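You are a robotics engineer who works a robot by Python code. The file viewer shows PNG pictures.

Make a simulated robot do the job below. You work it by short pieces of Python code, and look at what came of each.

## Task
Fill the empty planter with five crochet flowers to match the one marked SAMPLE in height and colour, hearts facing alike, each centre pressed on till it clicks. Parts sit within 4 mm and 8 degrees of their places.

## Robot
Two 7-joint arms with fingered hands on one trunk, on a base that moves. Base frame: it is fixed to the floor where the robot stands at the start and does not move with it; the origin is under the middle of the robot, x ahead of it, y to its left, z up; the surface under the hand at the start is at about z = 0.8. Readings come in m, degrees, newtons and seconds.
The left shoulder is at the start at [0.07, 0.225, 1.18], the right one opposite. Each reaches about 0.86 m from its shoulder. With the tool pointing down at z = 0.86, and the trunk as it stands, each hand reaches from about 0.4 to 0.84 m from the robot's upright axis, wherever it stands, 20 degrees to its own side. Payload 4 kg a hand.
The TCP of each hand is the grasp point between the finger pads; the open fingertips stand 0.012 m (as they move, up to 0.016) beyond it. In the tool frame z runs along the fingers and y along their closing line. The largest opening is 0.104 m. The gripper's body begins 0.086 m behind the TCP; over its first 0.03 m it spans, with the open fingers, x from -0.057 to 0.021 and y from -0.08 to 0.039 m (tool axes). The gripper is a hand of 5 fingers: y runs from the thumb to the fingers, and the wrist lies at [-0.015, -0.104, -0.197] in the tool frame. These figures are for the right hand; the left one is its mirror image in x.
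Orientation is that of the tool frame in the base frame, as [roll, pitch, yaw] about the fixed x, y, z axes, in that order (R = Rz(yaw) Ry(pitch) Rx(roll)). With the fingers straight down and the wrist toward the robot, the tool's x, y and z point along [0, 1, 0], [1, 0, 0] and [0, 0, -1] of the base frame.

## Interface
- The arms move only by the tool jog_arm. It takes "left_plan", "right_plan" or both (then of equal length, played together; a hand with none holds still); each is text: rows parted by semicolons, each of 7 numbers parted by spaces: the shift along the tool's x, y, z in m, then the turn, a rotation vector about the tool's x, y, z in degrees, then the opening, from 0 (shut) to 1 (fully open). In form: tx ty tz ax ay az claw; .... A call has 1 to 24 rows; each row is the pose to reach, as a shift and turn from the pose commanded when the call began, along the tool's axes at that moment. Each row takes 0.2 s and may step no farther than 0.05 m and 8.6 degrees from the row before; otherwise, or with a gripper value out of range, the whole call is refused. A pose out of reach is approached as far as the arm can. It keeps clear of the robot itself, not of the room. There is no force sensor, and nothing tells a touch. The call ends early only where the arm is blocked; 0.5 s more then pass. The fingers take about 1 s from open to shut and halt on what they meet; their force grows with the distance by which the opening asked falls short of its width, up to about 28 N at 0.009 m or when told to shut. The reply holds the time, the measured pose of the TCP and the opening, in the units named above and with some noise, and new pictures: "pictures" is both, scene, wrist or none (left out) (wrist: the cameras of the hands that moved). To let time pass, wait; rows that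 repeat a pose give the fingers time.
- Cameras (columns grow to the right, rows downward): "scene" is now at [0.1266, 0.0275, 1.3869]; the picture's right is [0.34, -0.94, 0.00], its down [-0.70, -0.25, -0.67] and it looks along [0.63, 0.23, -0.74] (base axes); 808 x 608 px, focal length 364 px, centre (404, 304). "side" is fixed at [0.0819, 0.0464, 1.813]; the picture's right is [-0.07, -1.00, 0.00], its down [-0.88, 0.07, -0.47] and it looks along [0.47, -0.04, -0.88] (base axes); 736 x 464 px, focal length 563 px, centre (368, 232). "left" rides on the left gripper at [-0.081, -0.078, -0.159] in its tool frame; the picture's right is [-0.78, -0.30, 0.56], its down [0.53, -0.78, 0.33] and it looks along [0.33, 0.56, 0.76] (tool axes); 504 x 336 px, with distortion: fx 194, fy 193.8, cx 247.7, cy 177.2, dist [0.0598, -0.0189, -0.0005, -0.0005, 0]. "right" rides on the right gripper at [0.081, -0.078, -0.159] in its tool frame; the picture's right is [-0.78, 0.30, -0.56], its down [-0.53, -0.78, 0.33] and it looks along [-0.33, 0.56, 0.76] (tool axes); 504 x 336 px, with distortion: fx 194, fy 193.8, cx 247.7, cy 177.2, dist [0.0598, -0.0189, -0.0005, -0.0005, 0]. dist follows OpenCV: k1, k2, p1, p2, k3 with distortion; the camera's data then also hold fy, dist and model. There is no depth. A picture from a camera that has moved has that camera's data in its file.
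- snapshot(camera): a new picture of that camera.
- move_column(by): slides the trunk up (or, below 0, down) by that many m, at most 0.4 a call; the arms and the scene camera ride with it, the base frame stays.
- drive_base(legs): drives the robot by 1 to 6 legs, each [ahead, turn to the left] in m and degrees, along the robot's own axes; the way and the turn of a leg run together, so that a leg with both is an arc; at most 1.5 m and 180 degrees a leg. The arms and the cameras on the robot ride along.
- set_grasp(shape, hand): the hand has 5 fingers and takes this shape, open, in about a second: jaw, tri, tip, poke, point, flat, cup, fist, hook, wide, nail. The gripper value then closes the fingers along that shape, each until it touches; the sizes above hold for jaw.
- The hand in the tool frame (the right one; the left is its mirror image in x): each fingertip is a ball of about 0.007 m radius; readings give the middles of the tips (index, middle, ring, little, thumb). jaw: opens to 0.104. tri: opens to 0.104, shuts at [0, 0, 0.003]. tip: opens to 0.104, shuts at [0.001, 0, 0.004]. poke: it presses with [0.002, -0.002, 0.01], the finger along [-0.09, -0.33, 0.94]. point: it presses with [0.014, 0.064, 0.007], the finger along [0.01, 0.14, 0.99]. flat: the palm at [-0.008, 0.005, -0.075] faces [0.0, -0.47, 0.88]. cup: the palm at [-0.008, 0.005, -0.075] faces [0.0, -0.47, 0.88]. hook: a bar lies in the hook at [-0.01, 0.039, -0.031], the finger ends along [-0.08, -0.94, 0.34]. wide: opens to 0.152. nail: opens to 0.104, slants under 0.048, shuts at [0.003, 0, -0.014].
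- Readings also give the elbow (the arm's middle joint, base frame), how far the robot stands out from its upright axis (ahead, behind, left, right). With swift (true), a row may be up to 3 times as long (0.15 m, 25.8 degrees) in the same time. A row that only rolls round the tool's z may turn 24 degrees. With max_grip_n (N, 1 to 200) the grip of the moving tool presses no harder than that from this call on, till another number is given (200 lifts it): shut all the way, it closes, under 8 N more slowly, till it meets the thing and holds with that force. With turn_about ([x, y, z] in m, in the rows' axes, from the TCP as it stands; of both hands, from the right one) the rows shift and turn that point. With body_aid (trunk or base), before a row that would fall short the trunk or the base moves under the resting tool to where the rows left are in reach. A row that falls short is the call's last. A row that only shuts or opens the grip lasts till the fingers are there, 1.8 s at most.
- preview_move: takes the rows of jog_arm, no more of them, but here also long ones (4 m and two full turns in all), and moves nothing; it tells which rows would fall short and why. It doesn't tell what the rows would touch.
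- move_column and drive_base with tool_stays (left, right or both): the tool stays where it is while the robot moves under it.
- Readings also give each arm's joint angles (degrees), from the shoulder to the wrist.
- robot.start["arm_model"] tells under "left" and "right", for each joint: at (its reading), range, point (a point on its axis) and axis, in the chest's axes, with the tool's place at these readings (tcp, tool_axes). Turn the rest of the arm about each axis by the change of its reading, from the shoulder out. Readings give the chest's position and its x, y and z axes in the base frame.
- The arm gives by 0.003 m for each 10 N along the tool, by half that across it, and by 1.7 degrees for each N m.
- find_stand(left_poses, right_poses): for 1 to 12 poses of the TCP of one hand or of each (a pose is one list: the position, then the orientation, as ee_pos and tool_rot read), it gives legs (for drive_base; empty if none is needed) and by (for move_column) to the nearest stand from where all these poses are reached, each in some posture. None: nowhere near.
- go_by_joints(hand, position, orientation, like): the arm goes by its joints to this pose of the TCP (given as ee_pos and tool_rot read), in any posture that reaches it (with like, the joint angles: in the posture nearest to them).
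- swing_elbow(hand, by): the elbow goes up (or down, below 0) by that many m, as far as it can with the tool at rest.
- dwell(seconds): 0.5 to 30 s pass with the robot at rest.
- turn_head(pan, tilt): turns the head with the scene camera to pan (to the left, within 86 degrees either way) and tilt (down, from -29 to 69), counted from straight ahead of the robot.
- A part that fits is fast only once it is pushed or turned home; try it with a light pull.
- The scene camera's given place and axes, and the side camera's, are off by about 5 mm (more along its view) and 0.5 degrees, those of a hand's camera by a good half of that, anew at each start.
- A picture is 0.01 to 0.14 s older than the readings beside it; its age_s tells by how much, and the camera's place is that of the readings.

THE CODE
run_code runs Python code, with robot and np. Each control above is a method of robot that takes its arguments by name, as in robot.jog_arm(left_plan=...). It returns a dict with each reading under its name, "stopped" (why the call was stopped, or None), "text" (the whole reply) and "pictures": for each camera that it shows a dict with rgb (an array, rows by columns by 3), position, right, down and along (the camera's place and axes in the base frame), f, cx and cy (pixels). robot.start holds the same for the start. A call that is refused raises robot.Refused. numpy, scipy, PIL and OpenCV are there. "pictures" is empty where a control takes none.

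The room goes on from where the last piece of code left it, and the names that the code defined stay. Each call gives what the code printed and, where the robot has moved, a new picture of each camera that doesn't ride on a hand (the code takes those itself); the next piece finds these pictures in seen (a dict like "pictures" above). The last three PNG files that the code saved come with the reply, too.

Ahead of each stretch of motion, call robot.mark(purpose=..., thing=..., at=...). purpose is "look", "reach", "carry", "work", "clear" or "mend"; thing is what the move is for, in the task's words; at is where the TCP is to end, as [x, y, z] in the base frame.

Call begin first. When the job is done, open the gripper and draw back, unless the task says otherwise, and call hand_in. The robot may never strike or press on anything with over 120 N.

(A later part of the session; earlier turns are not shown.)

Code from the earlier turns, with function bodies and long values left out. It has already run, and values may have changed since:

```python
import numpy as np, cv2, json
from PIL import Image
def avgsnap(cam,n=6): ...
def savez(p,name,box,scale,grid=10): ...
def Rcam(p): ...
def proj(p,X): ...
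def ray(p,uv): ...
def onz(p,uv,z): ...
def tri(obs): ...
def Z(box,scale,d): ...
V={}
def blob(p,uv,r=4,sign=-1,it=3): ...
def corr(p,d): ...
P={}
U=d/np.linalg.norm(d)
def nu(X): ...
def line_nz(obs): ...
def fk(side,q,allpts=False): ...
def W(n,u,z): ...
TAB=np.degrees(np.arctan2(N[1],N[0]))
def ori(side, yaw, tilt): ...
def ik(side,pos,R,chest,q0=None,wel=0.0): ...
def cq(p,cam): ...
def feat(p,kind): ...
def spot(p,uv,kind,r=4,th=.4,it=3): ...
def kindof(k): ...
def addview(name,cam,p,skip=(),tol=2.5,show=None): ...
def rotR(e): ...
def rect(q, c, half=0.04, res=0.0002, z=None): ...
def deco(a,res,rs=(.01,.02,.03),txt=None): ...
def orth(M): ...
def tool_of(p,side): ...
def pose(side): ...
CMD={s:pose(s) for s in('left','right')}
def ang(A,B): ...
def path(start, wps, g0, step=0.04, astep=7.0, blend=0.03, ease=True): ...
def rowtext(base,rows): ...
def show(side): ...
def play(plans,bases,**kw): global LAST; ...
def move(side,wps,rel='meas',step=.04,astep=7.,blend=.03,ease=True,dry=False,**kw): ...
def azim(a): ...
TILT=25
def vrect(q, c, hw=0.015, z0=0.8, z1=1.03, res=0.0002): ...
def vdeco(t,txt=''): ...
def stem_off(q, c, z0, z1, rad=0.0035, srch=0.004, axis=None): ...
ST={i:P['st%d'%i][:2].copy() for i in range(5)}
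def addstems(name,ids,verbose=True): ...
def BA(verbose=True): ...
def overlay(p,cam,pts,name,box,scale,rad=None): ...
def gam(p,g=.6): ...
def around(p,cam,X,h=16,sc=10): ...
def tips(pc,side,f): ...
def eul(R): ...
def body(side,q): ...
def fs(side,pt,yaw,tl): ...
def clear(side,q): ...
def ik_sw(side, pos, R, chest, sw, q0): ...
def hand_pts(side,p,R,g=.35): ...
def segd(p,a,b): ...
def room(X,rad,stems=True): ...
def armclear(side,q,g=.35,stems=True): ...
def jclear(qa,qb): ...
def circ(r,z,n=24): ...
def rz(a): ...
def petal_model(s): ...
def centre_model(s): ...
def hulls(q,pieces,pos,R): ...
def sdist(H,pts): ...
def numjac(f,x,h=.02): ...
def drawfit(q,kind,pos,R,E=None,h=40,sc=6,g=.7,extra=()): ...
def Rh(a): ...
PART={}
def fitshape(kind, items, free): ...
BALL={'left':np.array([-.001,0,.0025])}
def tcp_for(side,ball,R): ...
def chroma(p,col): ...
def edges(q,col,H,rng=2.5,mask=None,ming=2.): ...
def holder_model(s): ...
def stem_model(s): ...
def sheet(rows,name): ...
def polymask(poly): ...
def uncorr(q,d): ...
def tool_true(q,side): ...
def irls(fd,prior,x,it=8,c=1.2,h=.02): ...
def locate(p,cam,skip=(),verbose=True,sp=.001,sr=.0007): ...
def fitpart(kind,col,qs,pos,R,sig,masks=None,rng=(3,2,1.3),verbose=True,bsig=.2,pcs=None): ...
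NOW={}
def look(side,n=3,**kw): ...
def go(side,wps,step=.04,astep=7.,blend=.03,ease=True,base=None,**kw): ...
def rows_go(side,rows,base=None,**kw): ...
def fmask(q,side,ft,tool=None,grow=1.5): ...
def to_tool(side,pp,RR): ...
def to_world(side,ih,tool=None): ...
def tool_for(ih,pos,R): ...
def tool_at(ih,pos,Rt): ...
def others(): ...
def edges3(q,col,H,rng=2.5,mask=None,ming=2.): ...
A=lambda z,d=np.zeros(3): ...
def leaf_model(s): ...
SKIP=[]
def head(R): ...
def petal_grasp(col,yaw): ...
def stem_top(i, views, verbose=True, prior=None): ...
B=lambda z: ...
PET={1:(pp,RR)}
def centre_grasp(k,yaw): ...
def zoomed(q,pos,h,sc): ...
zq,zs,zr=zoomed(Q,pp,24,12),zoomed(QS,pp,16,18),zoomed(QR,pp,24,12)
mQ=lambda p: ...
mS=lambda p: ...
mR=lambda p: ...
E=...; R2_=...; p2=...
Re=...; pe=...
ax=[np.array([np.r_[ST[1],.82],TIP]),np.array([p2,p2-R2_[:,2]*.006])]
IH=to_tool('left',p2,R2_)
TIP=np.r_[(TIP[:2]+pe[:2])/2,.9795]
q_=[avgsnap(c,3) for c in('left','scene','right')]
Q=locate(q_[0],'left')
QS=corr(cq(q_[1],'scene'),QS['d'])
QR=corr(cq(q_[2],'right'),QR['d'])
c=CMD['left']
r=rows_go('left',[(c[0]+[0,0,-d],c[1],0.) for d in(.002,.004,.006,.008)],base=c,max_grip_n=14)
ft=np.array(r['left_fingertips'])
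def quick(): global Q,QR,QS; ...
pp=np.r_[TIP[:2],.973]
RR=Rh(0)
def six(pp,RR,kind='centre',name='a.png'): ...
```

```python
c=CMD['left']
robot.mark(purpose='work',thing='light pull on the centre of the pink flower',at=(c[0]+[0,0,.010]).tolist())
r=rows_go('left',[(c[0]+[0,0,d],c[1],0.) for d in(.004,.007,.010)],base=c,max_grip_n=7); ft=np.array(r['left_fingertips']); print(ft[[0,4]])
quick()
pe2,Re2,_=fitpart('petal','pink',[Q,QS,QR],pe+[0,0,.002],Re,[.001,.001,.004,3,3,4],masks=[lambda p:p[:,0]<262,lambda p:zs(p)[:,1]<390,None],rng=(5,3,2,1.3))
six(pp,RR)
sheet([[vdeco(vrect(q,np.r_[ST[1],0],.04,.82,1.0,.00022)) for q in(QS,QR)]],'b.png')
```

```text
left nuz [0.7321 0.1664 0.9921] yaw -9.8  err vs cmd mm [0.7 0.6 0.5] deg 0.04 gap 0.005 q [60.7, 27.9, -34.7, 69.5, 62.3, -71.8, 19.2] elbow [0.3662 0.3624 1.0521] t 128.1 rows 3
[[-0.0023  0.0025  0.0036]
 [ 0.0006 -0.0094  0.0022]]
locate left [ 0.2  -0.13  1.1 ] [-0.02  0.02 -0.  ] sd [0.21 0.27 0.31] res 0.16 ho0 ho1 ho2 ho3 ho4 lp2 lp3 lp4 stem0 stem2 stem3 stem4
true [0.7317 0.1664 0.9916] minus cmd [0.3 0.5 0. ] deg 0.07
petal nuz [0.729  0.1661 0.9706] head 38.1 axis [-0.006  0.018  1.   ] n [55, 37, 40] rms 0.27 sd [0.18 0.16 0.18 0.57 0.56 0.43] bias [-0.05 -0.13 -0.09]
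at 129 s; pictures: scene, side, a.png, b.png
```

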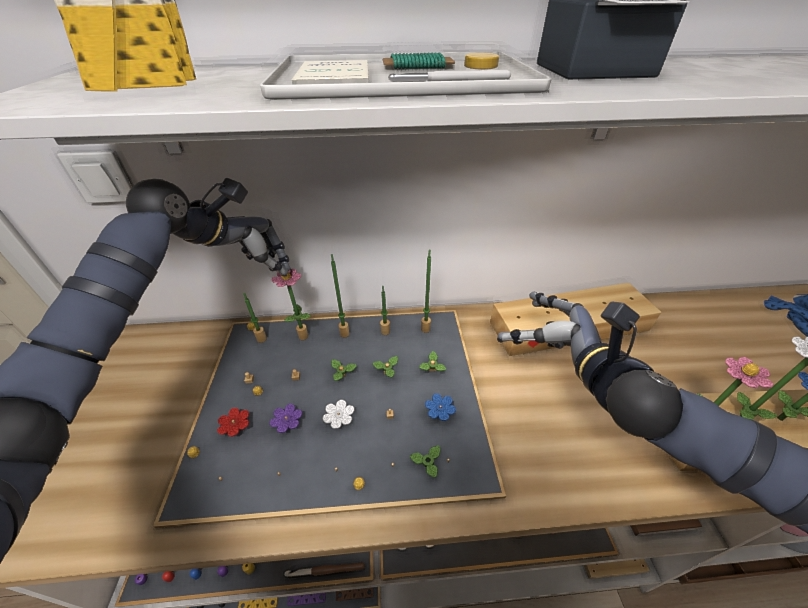

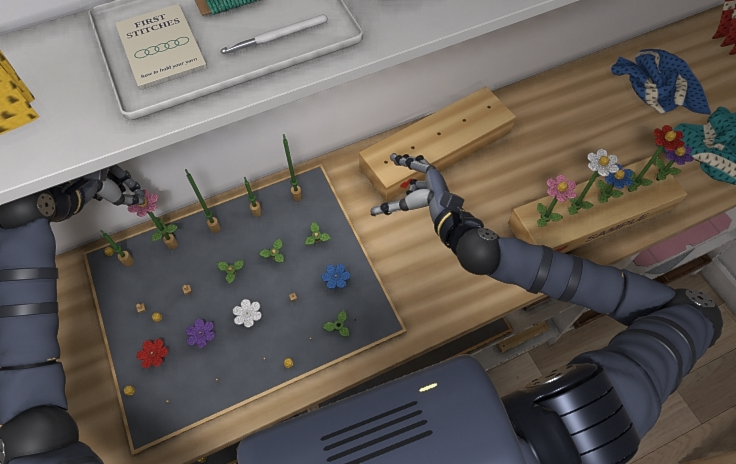

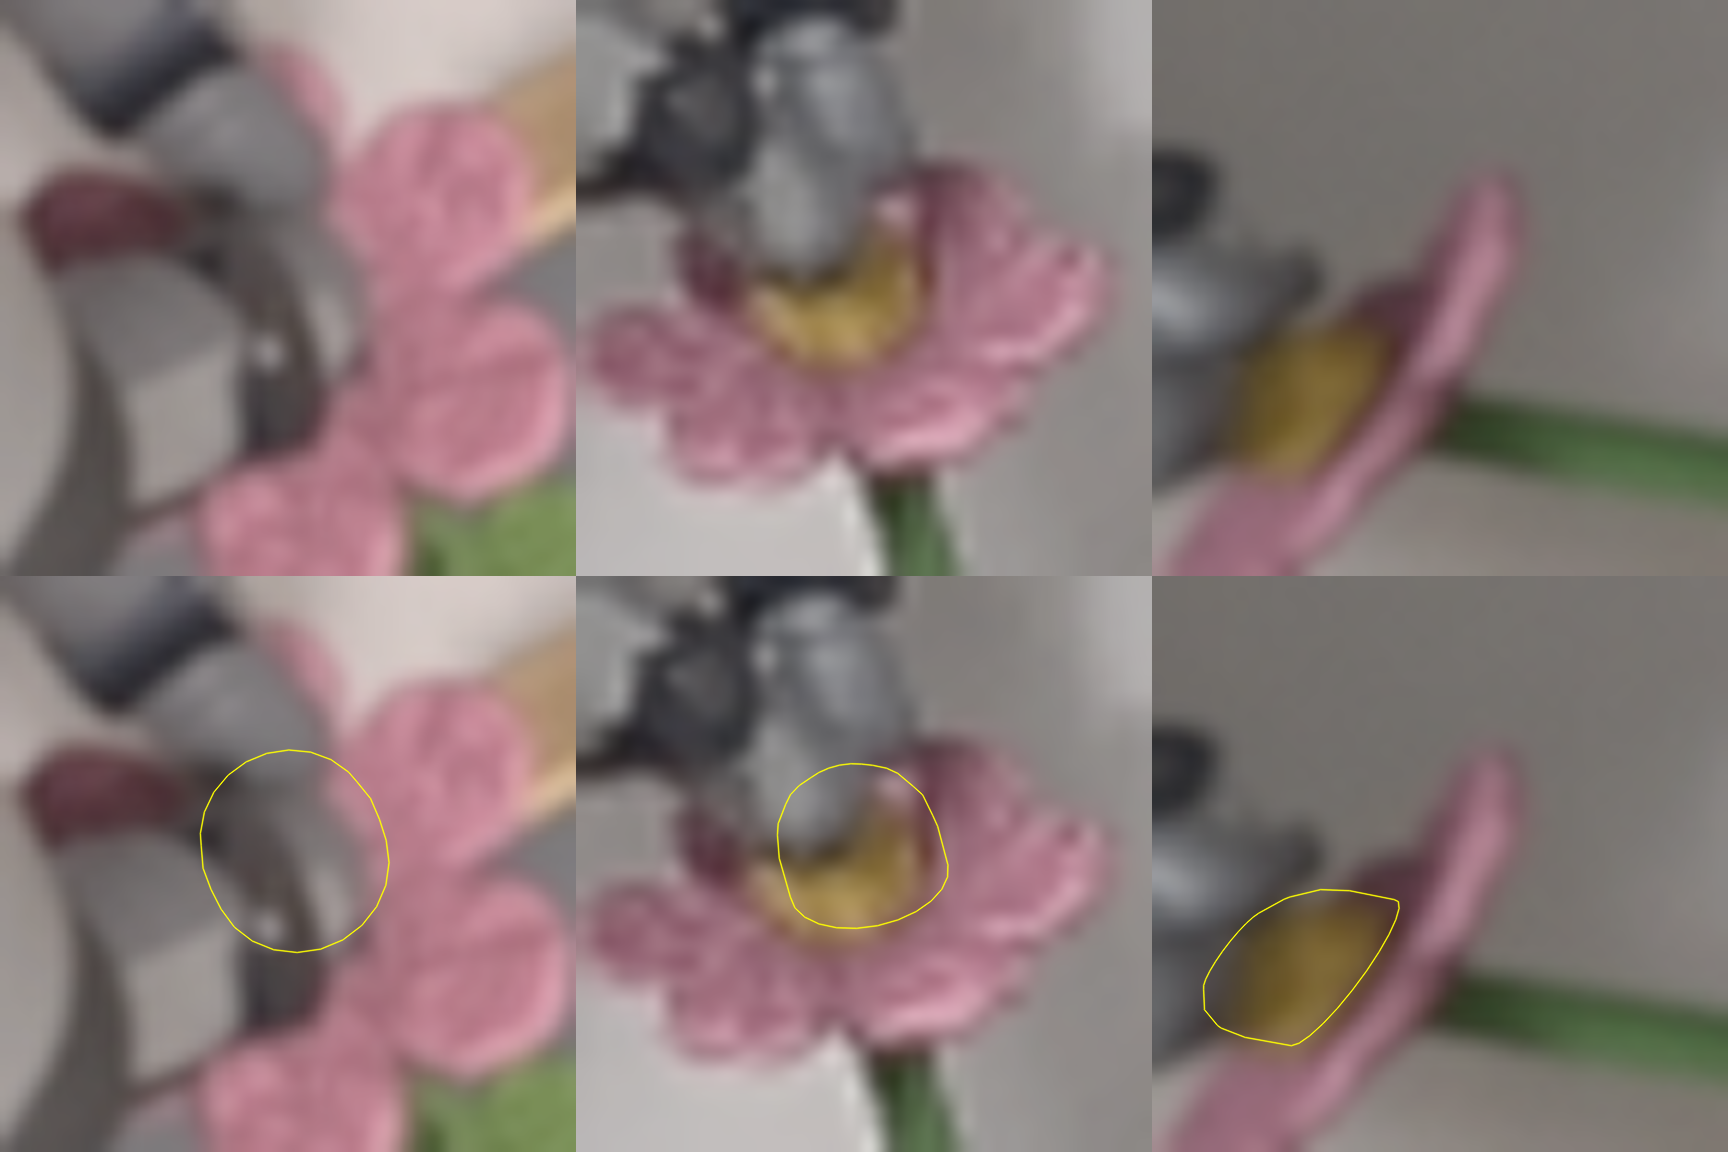

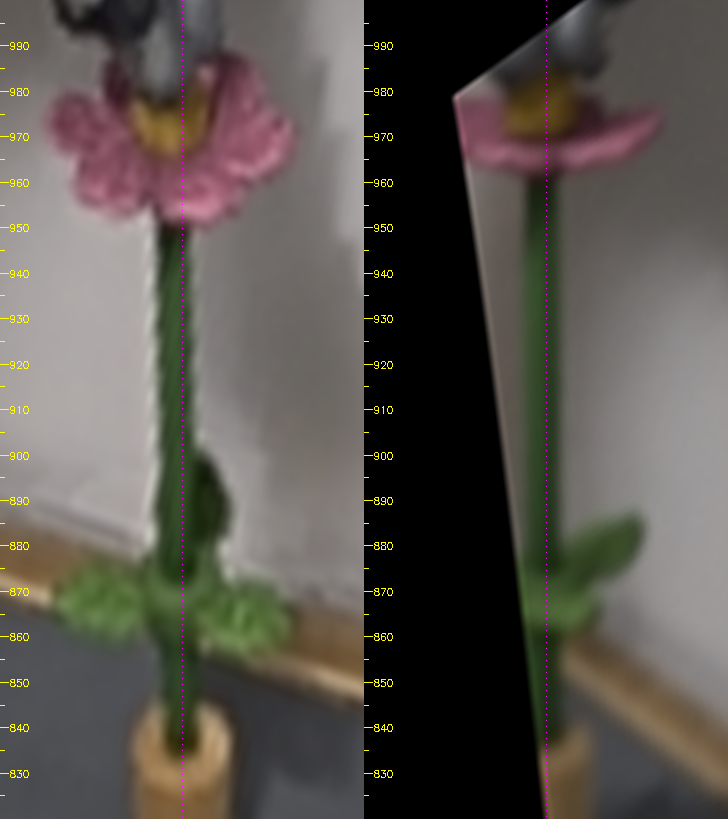

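```python
Rt=NOW['left'][1]; b=np.r_[pe2[:2],.9795]; G=tcp_for('left',b+Rt[:,1]*.002,Rt); c=NOW['left']
robot.mark(purpose='work',thing='light pull on the centre of the pink flower',at=G.tolist())
r=rows_go('left',[(c[0],Rt,.24),(G+[0,0,.003],Rt,.24),(G,Rt,.24),(G,Rt,0.),(G+[0,0,.003],Rt,0.),(G+[0,0,.006],Rt,0.)],max_grip_n=5); ft=np.array(r['left_fingertips']); print(ft[[0,4]])
quick()
pe3,Re3,_=fitpart('petal','pink',[Q,QS,QR],pe2+[0,0,.003],Re2,[.001,.001,.004,3,3,4],masks=[lambda p:p[:,0]<262,lambda p:zs(p)[:,1]<390,None],rng=(5,3,2,1.3))
six(np.r_[pe2[:2],.9725],RR)
sheet([[vdeco(vrect(q,np.r_[ST[1],0],.04,.82,1.0,.00022)) for q in(QS,QR)]],'b.png')
```

```text
left nuz [0.7315 0.1676 0.987 ] yaw -9.7  err vs cmd mm [ 0.1 -0.  -0.4] deg 0.07 gap 0.0105 q [60.1, 28.0, -34.6, 69.7, 62.2, -71.5, 19.0] elbow [0.3658 0.3651 1.0467] t 131.9 rows 6
[[-0.0004  0.012   0.004 ]
 [ 0.0004 -0.0132  0.0031]]
locate left [0.27 0.4  0.87] [-0.02  0.01 -0.02] sd [0.2  0.27 0.3 ] res 0.15 ho0 ho1 ho2 ho3 ho4 lp2 lp3 lp4 stem0 stem2 stem3 stem4
true [0.7315 0.1674 0.986 ] minus cmd [ 0.2 -0.2 -1.3] deg 0.06
petal nuz [0.73   0.1627 0.9724] head 35.0 axis [-0.005  0.032  0.999] n [61, 27, 37] rms 0.31 sd [0.17 0.14 0.27 0.92 0.6  0.44] bias [-0.07 -0.16 -0.01]
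at 133 s; pictures: scene, side, a.png, b.png
```

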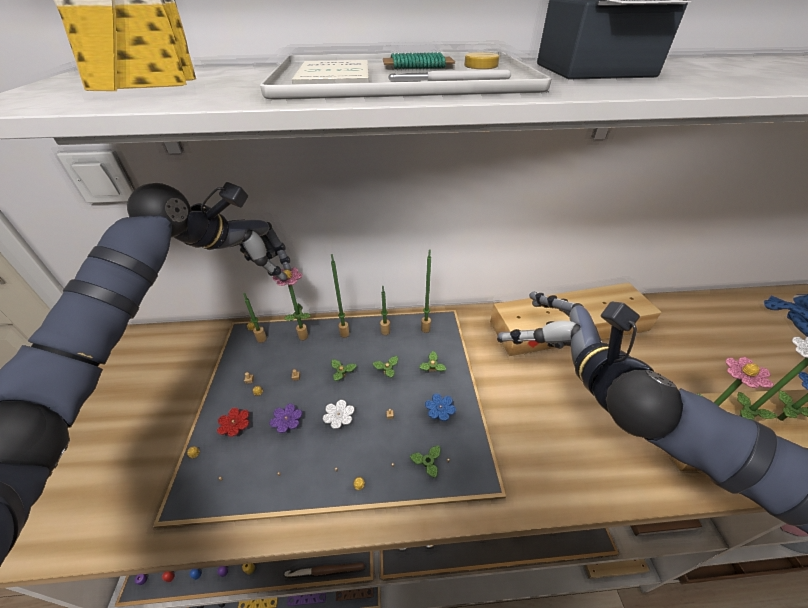

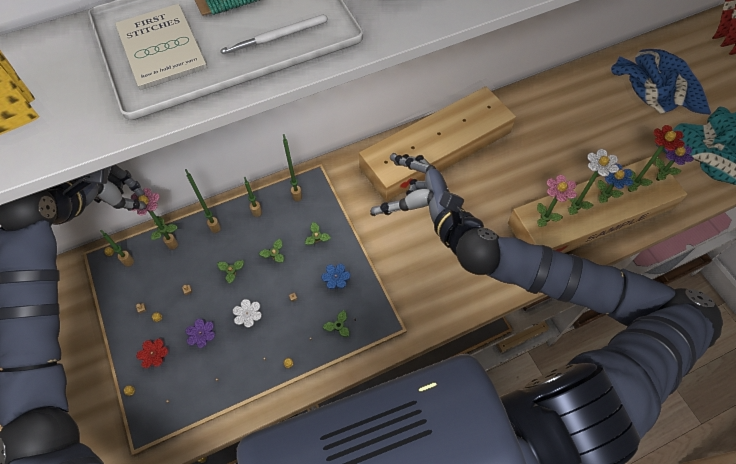

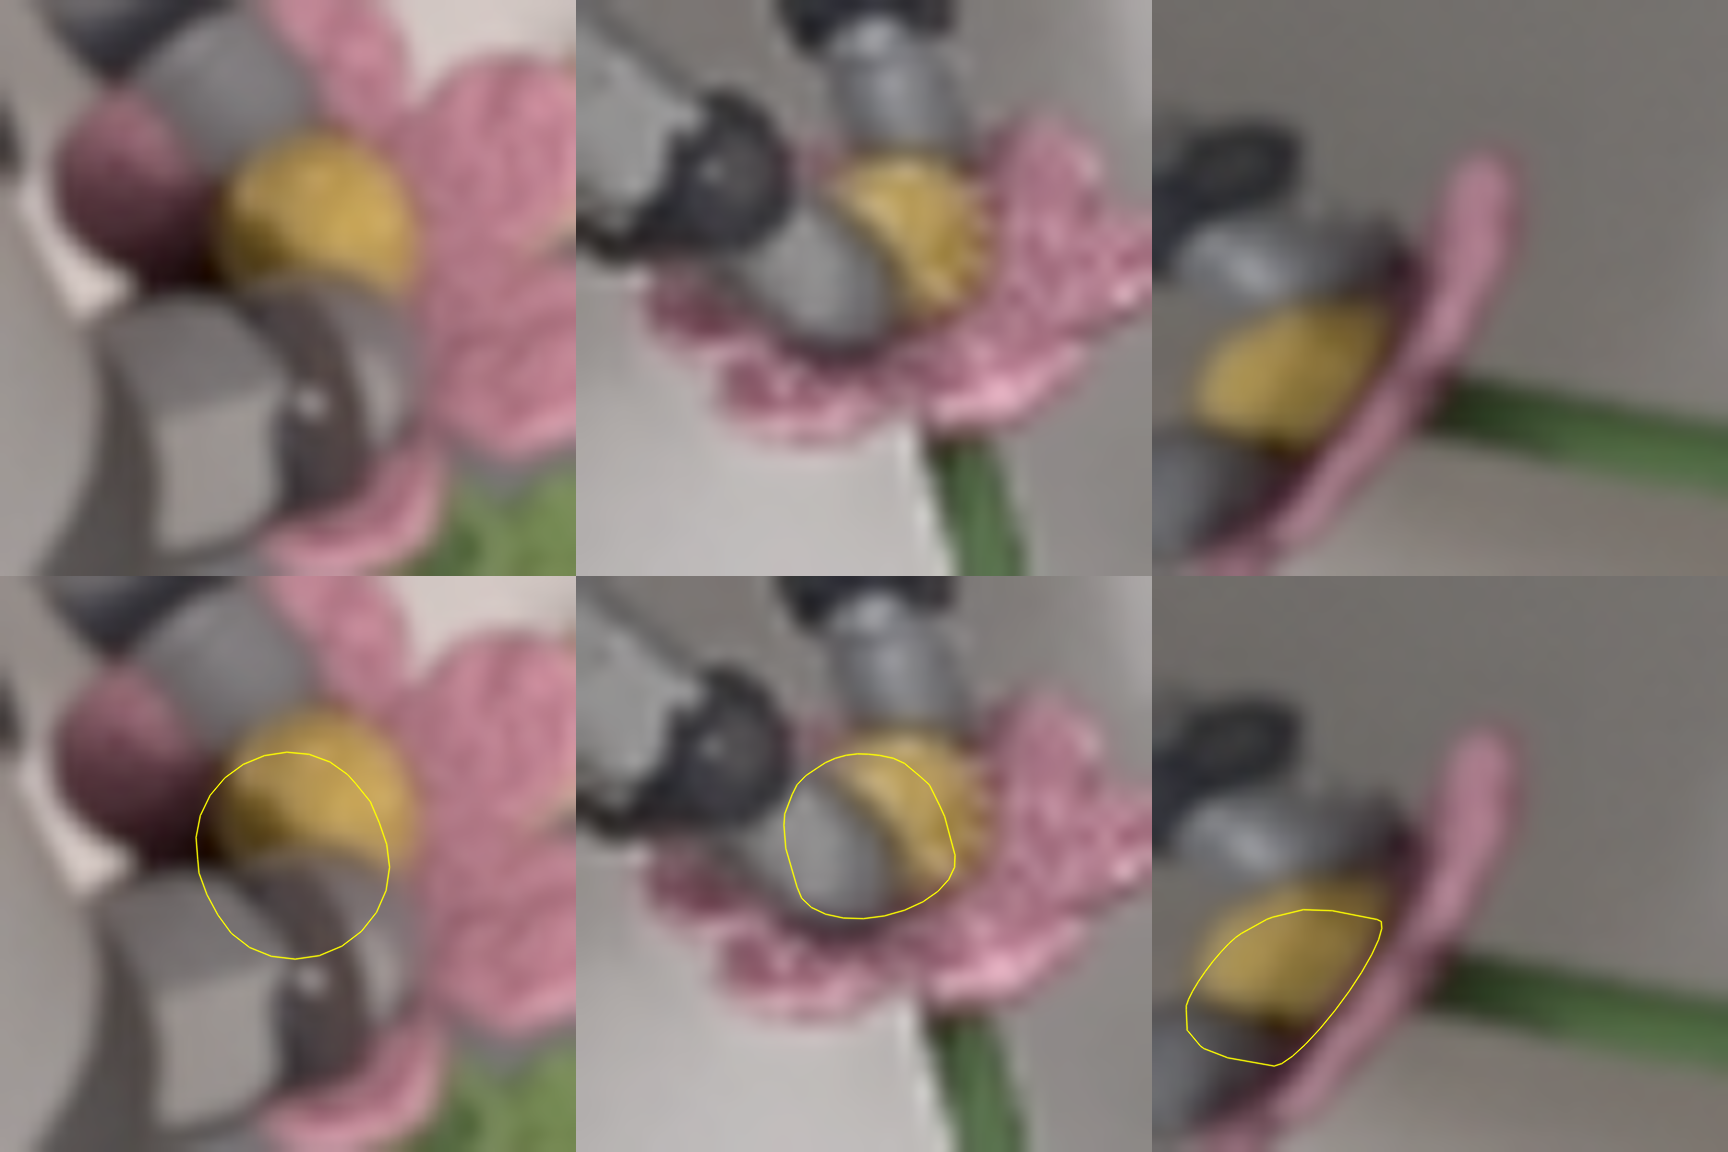

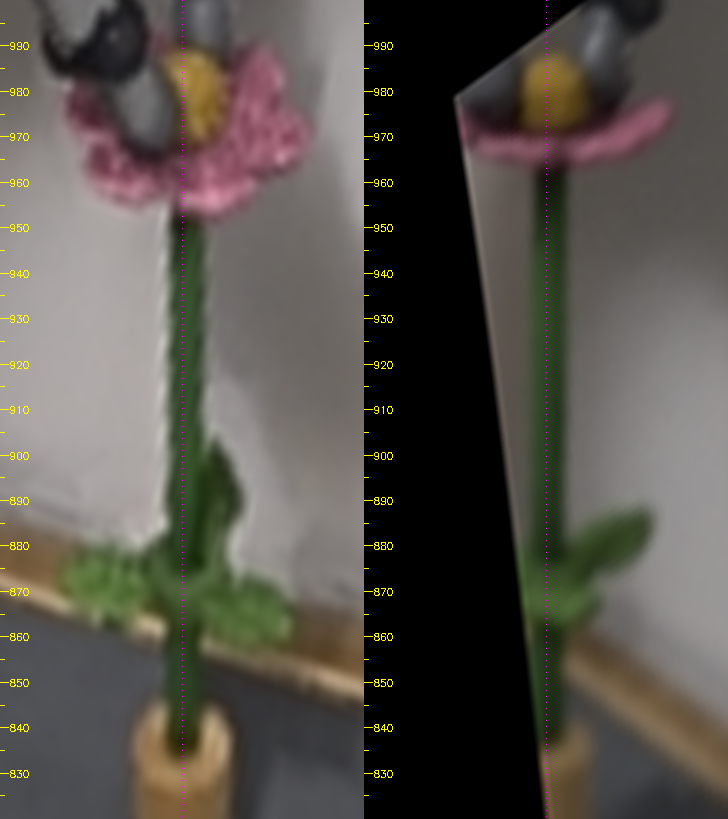

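```python
c=CMD['left']; PARK=(W(.60,.38,1.0),ori('left',5,TILT))
robot.mark(purpose='clear',thing='pink flower in its holder',at=PARK[0].tolist())
d=-U*.002
r=rows_go('left',[(c[0]+d+[0,0,-.004],c[1],0.),(c[0]+d+[0,0,-.004],c[1],.24)],base=c)
c=CMD['left']
r=go('left',[(c[0]+[0,0,.025]+U*.004,c[1],.24),(c[0]+W(-.05,.07,.03),c[1],.27),(*PARK,.3)],blend=.02)
q_=[avgsnap(c,3) for c in('left','scene','right','side')]
Q=locate(q_[0],'left'); NOW['left']=tool_true(Q,'left'); QS=locate(q_[1],'scene'); QR=locate(q_[2],'right'); NOW['right']=tool_true(QR,'right'); QD=locate(q_[3],'side')
TIP=stem_top(1,[(QS,.935,.947),(QR,.945,.957),(QS,.91,.925),(Q,.91,.925)])
pe,Re,_=fitpart('petal','pink',[Q,QS,QR,QD],np.r_[TIP[:2],.971],Re3,[.001,.001,.002,3,3,4])
ce,_,_=fitpart('centre','yellow',[Q,QS,QR,QD],pe+[0,0,.0015],Re,[.0005,.0005,.002,.5,.5,.1]); print('centre above petal',ce[2]-pe[2])
def stem_pt(i,tip,z): k=(z-.82)/(tip[2]-.82); return np.r_[ST[i]+(tip[:2]-ST[i])*k,z]
BALL['right']=np.array([0,-.001,.0035])
RG=ori('right',-53,90); G=tcp_for('right',stem_pt(1,TIP,.928),RG)
wps=[(W(.58,.03,.95),ori('right',-50,85),.32),(G-RG[:,2]*.06,RG,.3),(G,RG,.3),(G+[0,0,.045],RG,.3),(W(.63,0,.99),RG,.3),(W(.70,-.3,.99),RG,.3),(W(.70,-.3,.945),RG,.3)]
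print(robot.preview_move(right_plan=rowtext(NOW['right'],wps))['text'])
savez(Q,'b.png',(0,0,504,336),3,20)
```

```text
left nuz [0.7314 0.1661 0.9844] yaw -9.7  err vs cmd mm [0.1 0.5 1.1] deg 0.10 gap 0.0267 q [59.8, 27.8, -34.7, 69.6, 62.0, -71.1, 19.0] elbow [0.3651 0.3627 1.0479] t 134.9 rows 2
left nuz [0.5996 0.3789 0.9994] yaw 4.7  err vs cmd mm [-0.4 -1.1 -0.6] deg 0.30 gap 0.0304 q [32.3, 62.6, -13.9, 95.5, 76.6, -69.2, 25.5] elbow [0.1993 0.5127 1.0646] t 137.4 rows 9
locate left [-0.7   0.19  1.3 ] [ 0.03 -0.05  0.01] sd [0.23 0.3  0.31] res 0.19 c2 c3 ho0 ho1 ho2 ho3 ho4 lp2 lp3 purple red stem0 stem2 stem3 white
locate scene [0.12 0.43 0.37] [0.01 0.   0.02] sd [0.41 0.43 0.37] res 0.20 blue c2 c3 c4 ho0 ho1 ho2 ho3 ho4 lp2 lp3 lp4 purple red stem0 stem2 stem3 stem4 white
locate right [-0.62 -1.25  0.19] [ 0.02 -0.01  0.01] sd [0.3  0.4  0.58] res 0.12 ho1 ho2 ho3 ho4 lp3 lp4 stem2 stem3 stem4
locate side [-0.04 -0.02  0.27] [-0.   -0.01  0.  ] sd [0.57 0.6  0.55] res 0.19 blue c2 c3 c4 ho0 ho1 ho2 ho3 ho4 lp2 lp3 lp4 purple red stem0 stem2 stem3 stem4 white
stem 1 tip [0.7303 0.1635 0.9795] lean mm [0.55 0.26] sd [0.47 0.33] [(np.float64(-0.04), np.float64(7.2)), (np.float64(0.18), np.float64(6.8)), (np.float64(0.02), np.float64(7.6)), (np.float64(-0.46), np.float64(7.0))]
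petal nuz [0.73   0.1633 0.97  ] head 41.2 axis [-0.021 -0.002  1.   ] n [104, 68, 57, 80] rms 0.25 sd [0.13 0.09 0.09 0.3  0.3  0.31] bias [-0.04 -0.04  0.25 -0.03]
centre nuz [0.7303 0.1633 0.9721] head 41.2 axis [-0.019 -0.002  1.   ] n [42, 24, 34, 30] rms 0.30 sd [0.12 0.13 0.13 0.49 0.49 0.1 ] bias [-0.1  -0.01 -0.19 -0.1 ]
centre above petal 0.0021060801576157084
right hand would fall short: row 2, 3, 4 (row 2: the arm would meet the robot's body; short by 0.01 m and 0.0 degrees; another posture of the arm reaches the last pose; with body_aid the robot looks for a place from which the rows are in reach)
right fingertips at the last pose, as now bent (base frame): [[0.808, -0.059, 0.953], [0.812, -0.061, 0.935], [0.725, -0.076, 0.919], [0.721, -0.081, 0.907], [0.712, 0.0, 0.944]]
at 141 s; pictures: scene, side, b.png
```

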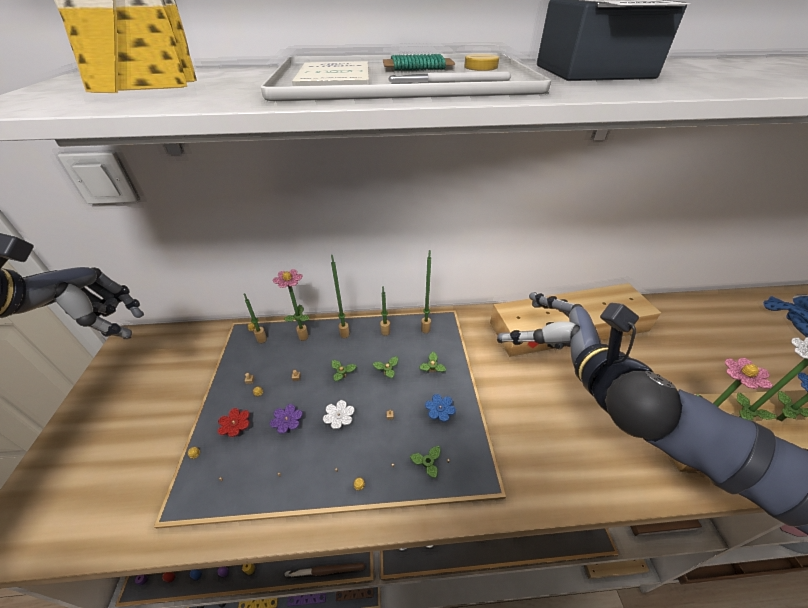

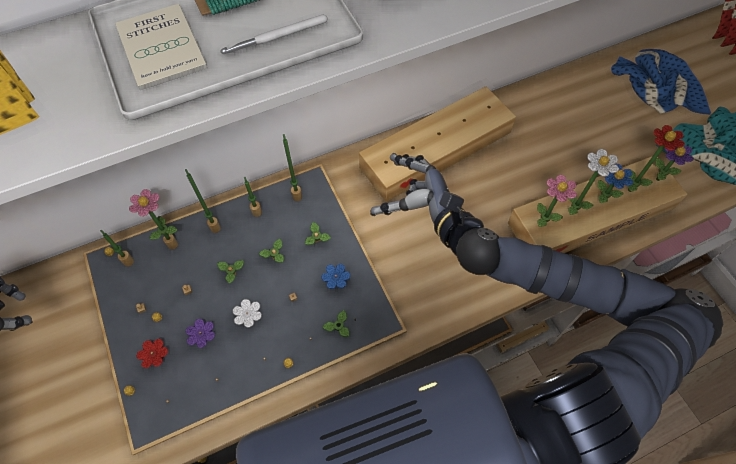

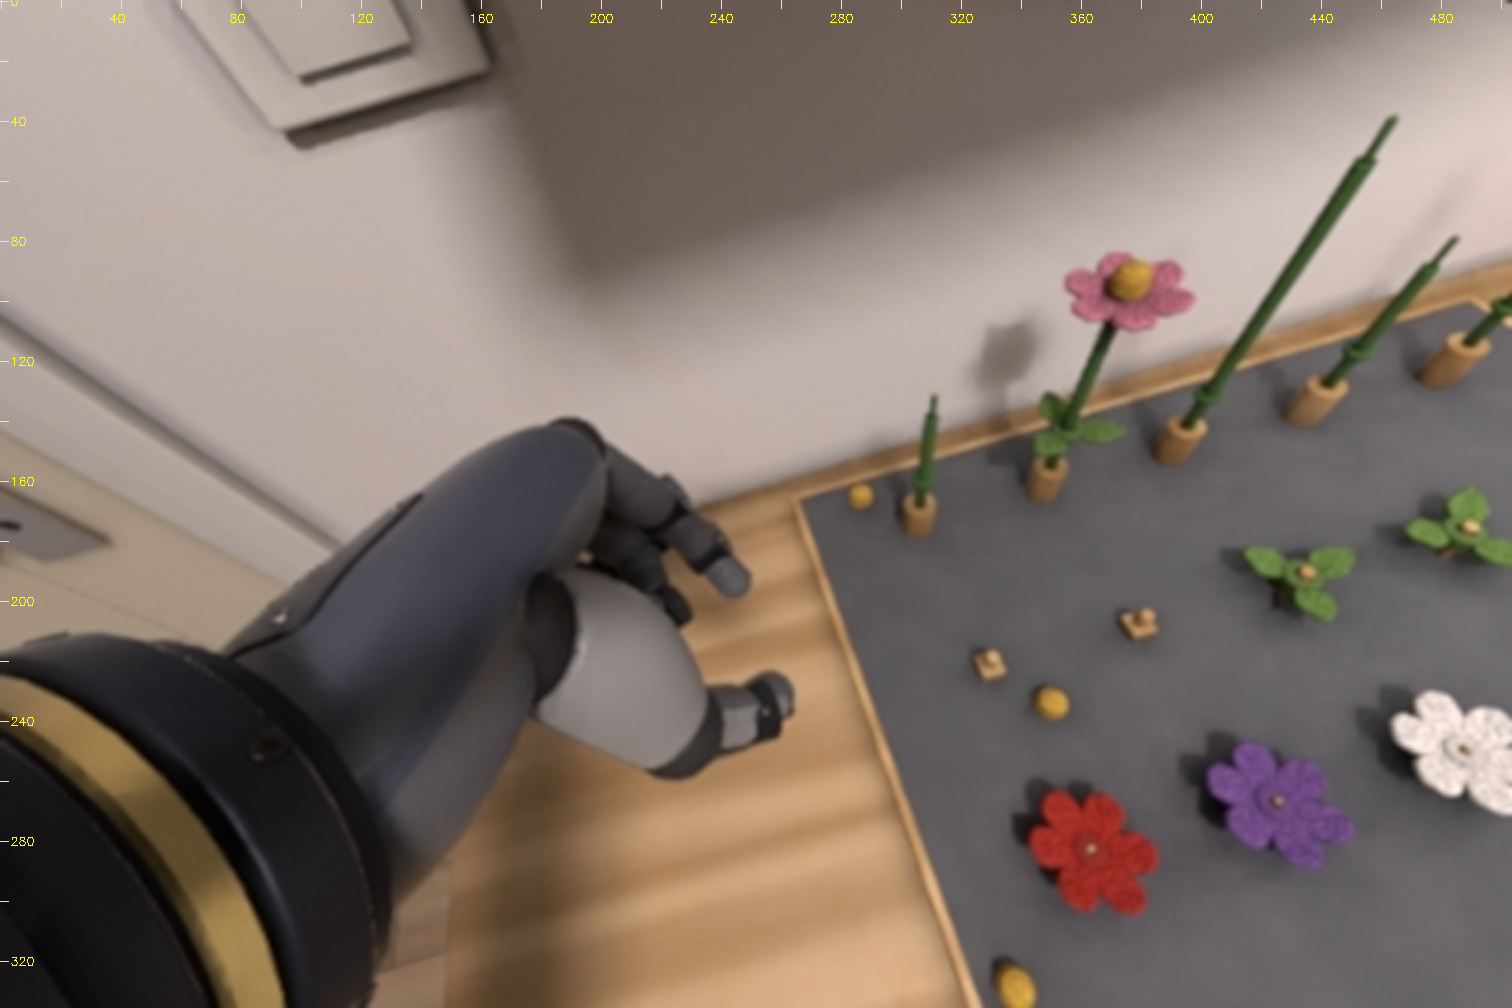

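```python
FL={1:dict(tip=TIP,pe=pe,Re=Re)}
pc0,_,_=fitpart('centre','yellow',[Q,QD],*PART['c0'],[.003,.003,.0001,.1,.1,.1]) if False else fitpart('centre','yellow',[Q,V['L1']['q']],np.r_[P['c0'][:2],.8092],Rh(0),[.003,.003,.0001,.1,.1,.1]); PART['c0']=(pc0,Rh(0))
def pv(side,wps): return robot.preview_move(**{side+'_plan':rowtext(NOW[side],wps)})['text'].split('\n')[0][:230]
for i,z,yaws in((1,.928,(-53,-45,-35,-25)),(0,.903,(-40,-30,-20,-10)),(2,.96,(-60,-53))):
    for yaw in yaws:
        RG=ori('right',yaw,90); G=np.r_[ST[i],z]
        print(i,yaw,pv('right',[(W(.58,-.05,.95),ori('right',-45,85),.32),(G-RG[:,2]*.05,RG,.3),(G,RG,.3),(G+[0,0,.045],RG,.3)]))
```

```text
centre nuz [0.7646 0.2829 0.8092] head -0.0 axis [-0.  0.  1.] n [25, 20] rms 0.25 sd [0.34 0.27 0.1  0.1  0.1  0.1 ] bias [-0.18 -0.28]
1 -53 right hand would fall short: row 2, 3, 4 (row 2: the arm would meet the robot's body; short by 0.018 m and 1.0 degrees; the last pose is in reach with the trunk moved by -0.1 m; with body_aid the robot looks for a place from which
1 -45 right hand would fall short: row 3, 4 (row 3: the arm would meet the robot's body; short by 0.05 m and 0.0 degrees; the last pose is in reach with the trunk moved by -0.05 m; with body_aid the robot looks for a place from which th
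1 -35 right hand would fall short: row 3 (row 3: the arm would meet the robot's body; short by 0.024 m and 0.0 degrees; another posture of the arm reaches the last pose; with body_aid the robot looks for a place from which the rows are 
1 -25 right hand would fall short: row 3 (row 3: the arm would meet the robot's body; short by 0.006 m and 0.0 degrees; another posture of the arm reaches the last pose; with body_aid the robot looks for a place from which the rows are 
0 -40 right hand would fall short: row 2, 3, 4 (row 2: the arm would meet the robot's body; short by 0.069 m and 2.0 degrees; the last pose is in reach with the trunk moved by -0.2 m; with body_aid the robot looks for a place from which
0 -30 right hand would fall short: row 2, 3, 4 (row 2: the arm would meet the robot's body; short by 0.052 m and 3.0 degrees; the last pose is in reach with the trunk moved by -0.1 m; with body_aid the robot looks for a place from which
0 -20 right hand would fall short: row 2, 3, 4 (row 2: the arm would meet the robot's body; short by 0.04 m and 3.0 degrees; the last pose is in reach with the trunk moved by -0.1 m; with body_aid the robot looks for a place from which 
0 -10 right hand would fall short: row 2, 3 (row 2: the arm would meet the robot's body; short by 0.012 m and 1.0 degrees; another posture of the arm reaches the last pose; with body_aid the robot looks for a place from which the rows a
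2 -60 every row is in reach
2 -53 every row is in reach
at 144 s; pictures: scene, side
```

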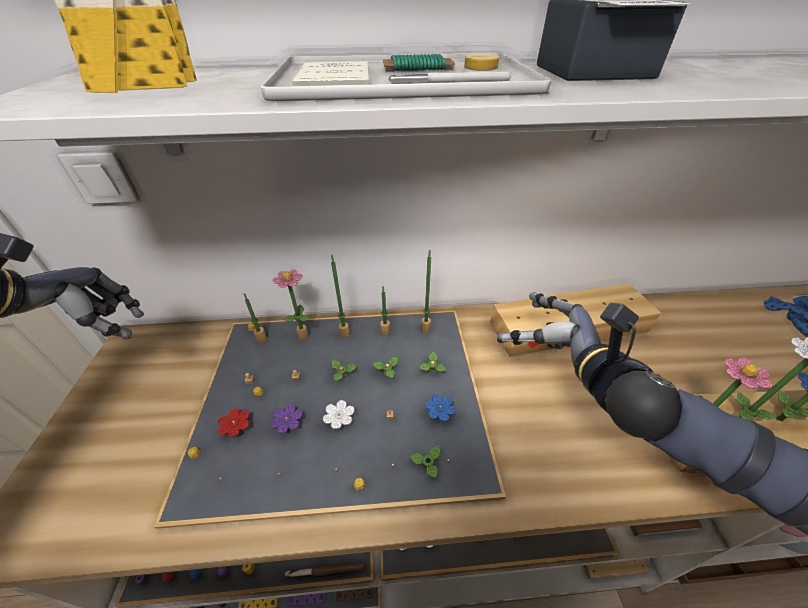

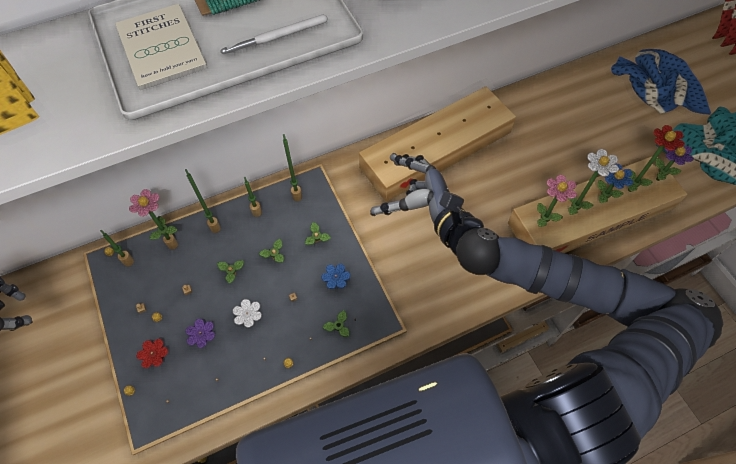

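```python
RG=ori('right',-53,90); G=tcp_for('right',stem_pt(1,TIP,.928),RG)
robot.mark(purpose='reach',thing='stem of the pink flower',at=G.tolist())
r=robot.move_column(by=-.11,tool_stays='both'); print(r['stopped'],r['chest position'],r['right_joint angles'],nu(np.array(r['right_elbow'])),nu(np.array(r['left_elbow'])))
CH=(np.array(r['chest position']),TAB)
q_=[avgsnap(c,3) for c in('left','right')]
Q=locate(q_[0],'left'); NOW['left']=tool_true(Q,'left'); QR=locate(q_[1],'right'); NOW['right']=tool_true(QR,'right'); print(nu(NOW['left'][0]),nu(NOW['right'][0]))
for i,z,yaws in((1,.928,(-53,-48)),(0,.903,(-30,-20))):
    for yaw in yaws:
        R_=ori('right',yaw,90); G_=np.r_[ST[i],z]
        print(i,yaw,pv('right',[(W(.60,-.05,.95),ori('right',-45,85),.32),(G_-R_[:,2]*.05,R_,.3),(G_,R_,.3),(G_+[0,0,.045],R_,.3),(W(.66,.0,.98),R_,.3),(W(.70,-.3,.99),ori('right',-53,90),.3),(W(.70,-.3,.945),ori('right',-53,90),.3)]))
```

```text
None [0.0284, 0.0053, 1.075] [29.9, 67.8, -30.2, 134.6, 19.2, -57.3, 135.5] [ 0.1828 -0.5322  0.966 ] [0.2415 0.5063 0.9899]
locate left [-0.28  0.13  0.55] [ 0.   -0.03 -0.  ] sd [0.23 0.3  0.31] res 0.20 c2 c3 ho0 ho1 ho2 ho3 ho4 lp2 lp3 purple red stem0 stem2 stem3 white
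locate right [-0.67 -1.32  0.15] [ 0.01 -0.02  0.01] sd [0.3  0.41 0.59] res 0.11 ho1 ho2 ho3 ho4 lp3 lp4 stem2 stem3 stem4
[0.6009 0.3798 0.999 ] [ 0.5805 -0.2402  0.9803]
1 -53 every row is in reach
1 -48 every row is in reach
0 -30 right hand would fall short: row 3 (row 3: the arm would meet the robot's body; short by 0.013 m and 0.0 degrees; another posture of the arm reaches the last pose; with body_aid the robot looks for a place from which the rows are 
0 -20 every row is in reach
at 149 s; pictures: scene, side
```

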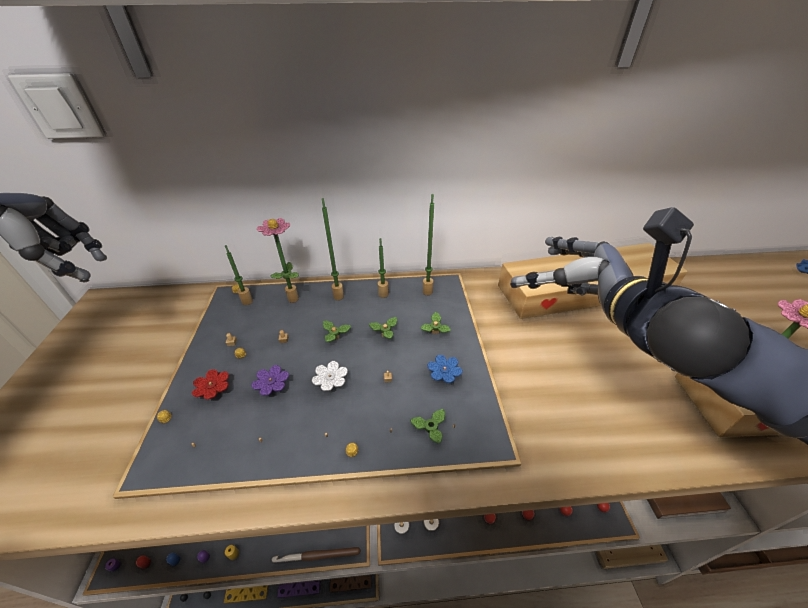

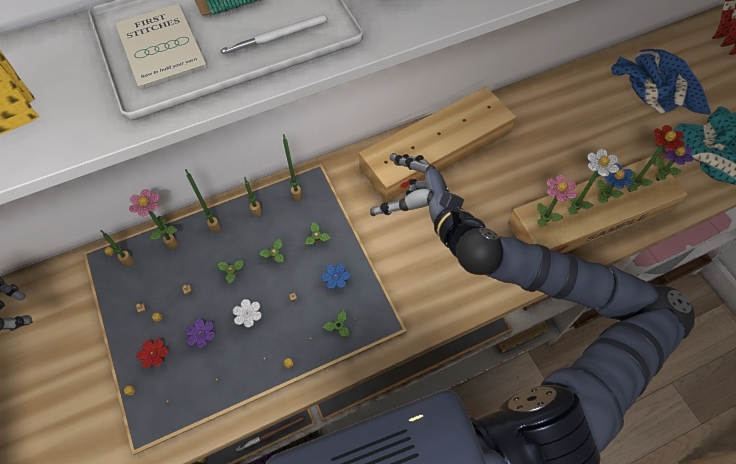

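```python
RG=ori('right',-52,90); G=tcp_for('right',stem_pt(1,TIP,.928),RG)
robot.mark(purpose='reach',thing='stem of the pink flower',at=G.tolist())
r=go('right',[(W(.59,-.02,.945),ori('right',-50,86),.3),(G-RG[:,2]*.075,RG,.28),(G-RG[:,2]*.03,RG,.28)],step=.035); fr=np.array(r['right_fingertips']); print(fr)
def shots(cams=('right','scene','left','side'),n=3):
    global Q,QS,QR,QD
    q_={c:avgsnap(c,n) for c in cams}
    for c,p in q_.items():
        q=locate(p,c,verbose=False,skip=SKIP)
        if c in('left','right'):
            NOW[c]=tool_true(q,c); print(c,'true',nu(NOW[c][0]),'minus cmd',(nu(NOW[c][0]-CMD[c][0])*1000).round(1),'deg %.2f'%ang(NOW[c][1],CMD[c][1]),'d',(q['d'][:3]*1000).round(1))
        if c=='left': Q=q
        elif c=='right': QR=q
        elif c=='scene': QS=q
        else: QD=q
shots()
tp,tR=NOW['right']
a=overlay(gam(QR),None,[tp+tR@fr[j] for j in(0,1,4)],None,(0,0,504,336),3,[.007]*3); Image.fromarray(a).save('a.png')
b=[overlay(gam(q),None,[tp+tR@fr[j] for j in(0,1,4)],None,tuple(np.r_[proj(q,G)-40,proj(q,G)+40].round().astype(int)),7,[.007]*3) for q in(Q,QS,QD)]; sheet([b],'b.png')
```

```text
STOPPED stopped in row 9 (right hand): the arm was blocked; the commanded pose is now the measured one
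right nuz [ 0.5914 -0.0277  0.9473] yaw -50.6  err vs cmd mm [-113.  -169.7   19.3] deg 4.85 gap 0.0308 q [29.8, 19.9, -52.9, 122.7, -33.8, -72.2, 144.3] elbow [ 0.263  -0.3261  0.8077] t 151.1 rows 14
[[ 0.0078  0.0209  0.0044]
 [-0.0084  0.022   0.0035]
 [-0.0249 -0.0072 -0.0572]
 [-0.0362 -0.0083 -0.0642]
 [ 0.0004 -0.0216  0.0034]]
right true [ 0.5925 -0.027   0.9475] minus cmd [-111.9 -169.1   19.5] deg 4.86 d [-0.9  0.2  0.9]
left true [0.5993 0.3801 0.9996] minus cmd [-0.7  0.1 -0.4] deg 0.40 d [-0.1 -0.2  0.9]
at 151 s; pictures: scene, side, a.png, b.png
```

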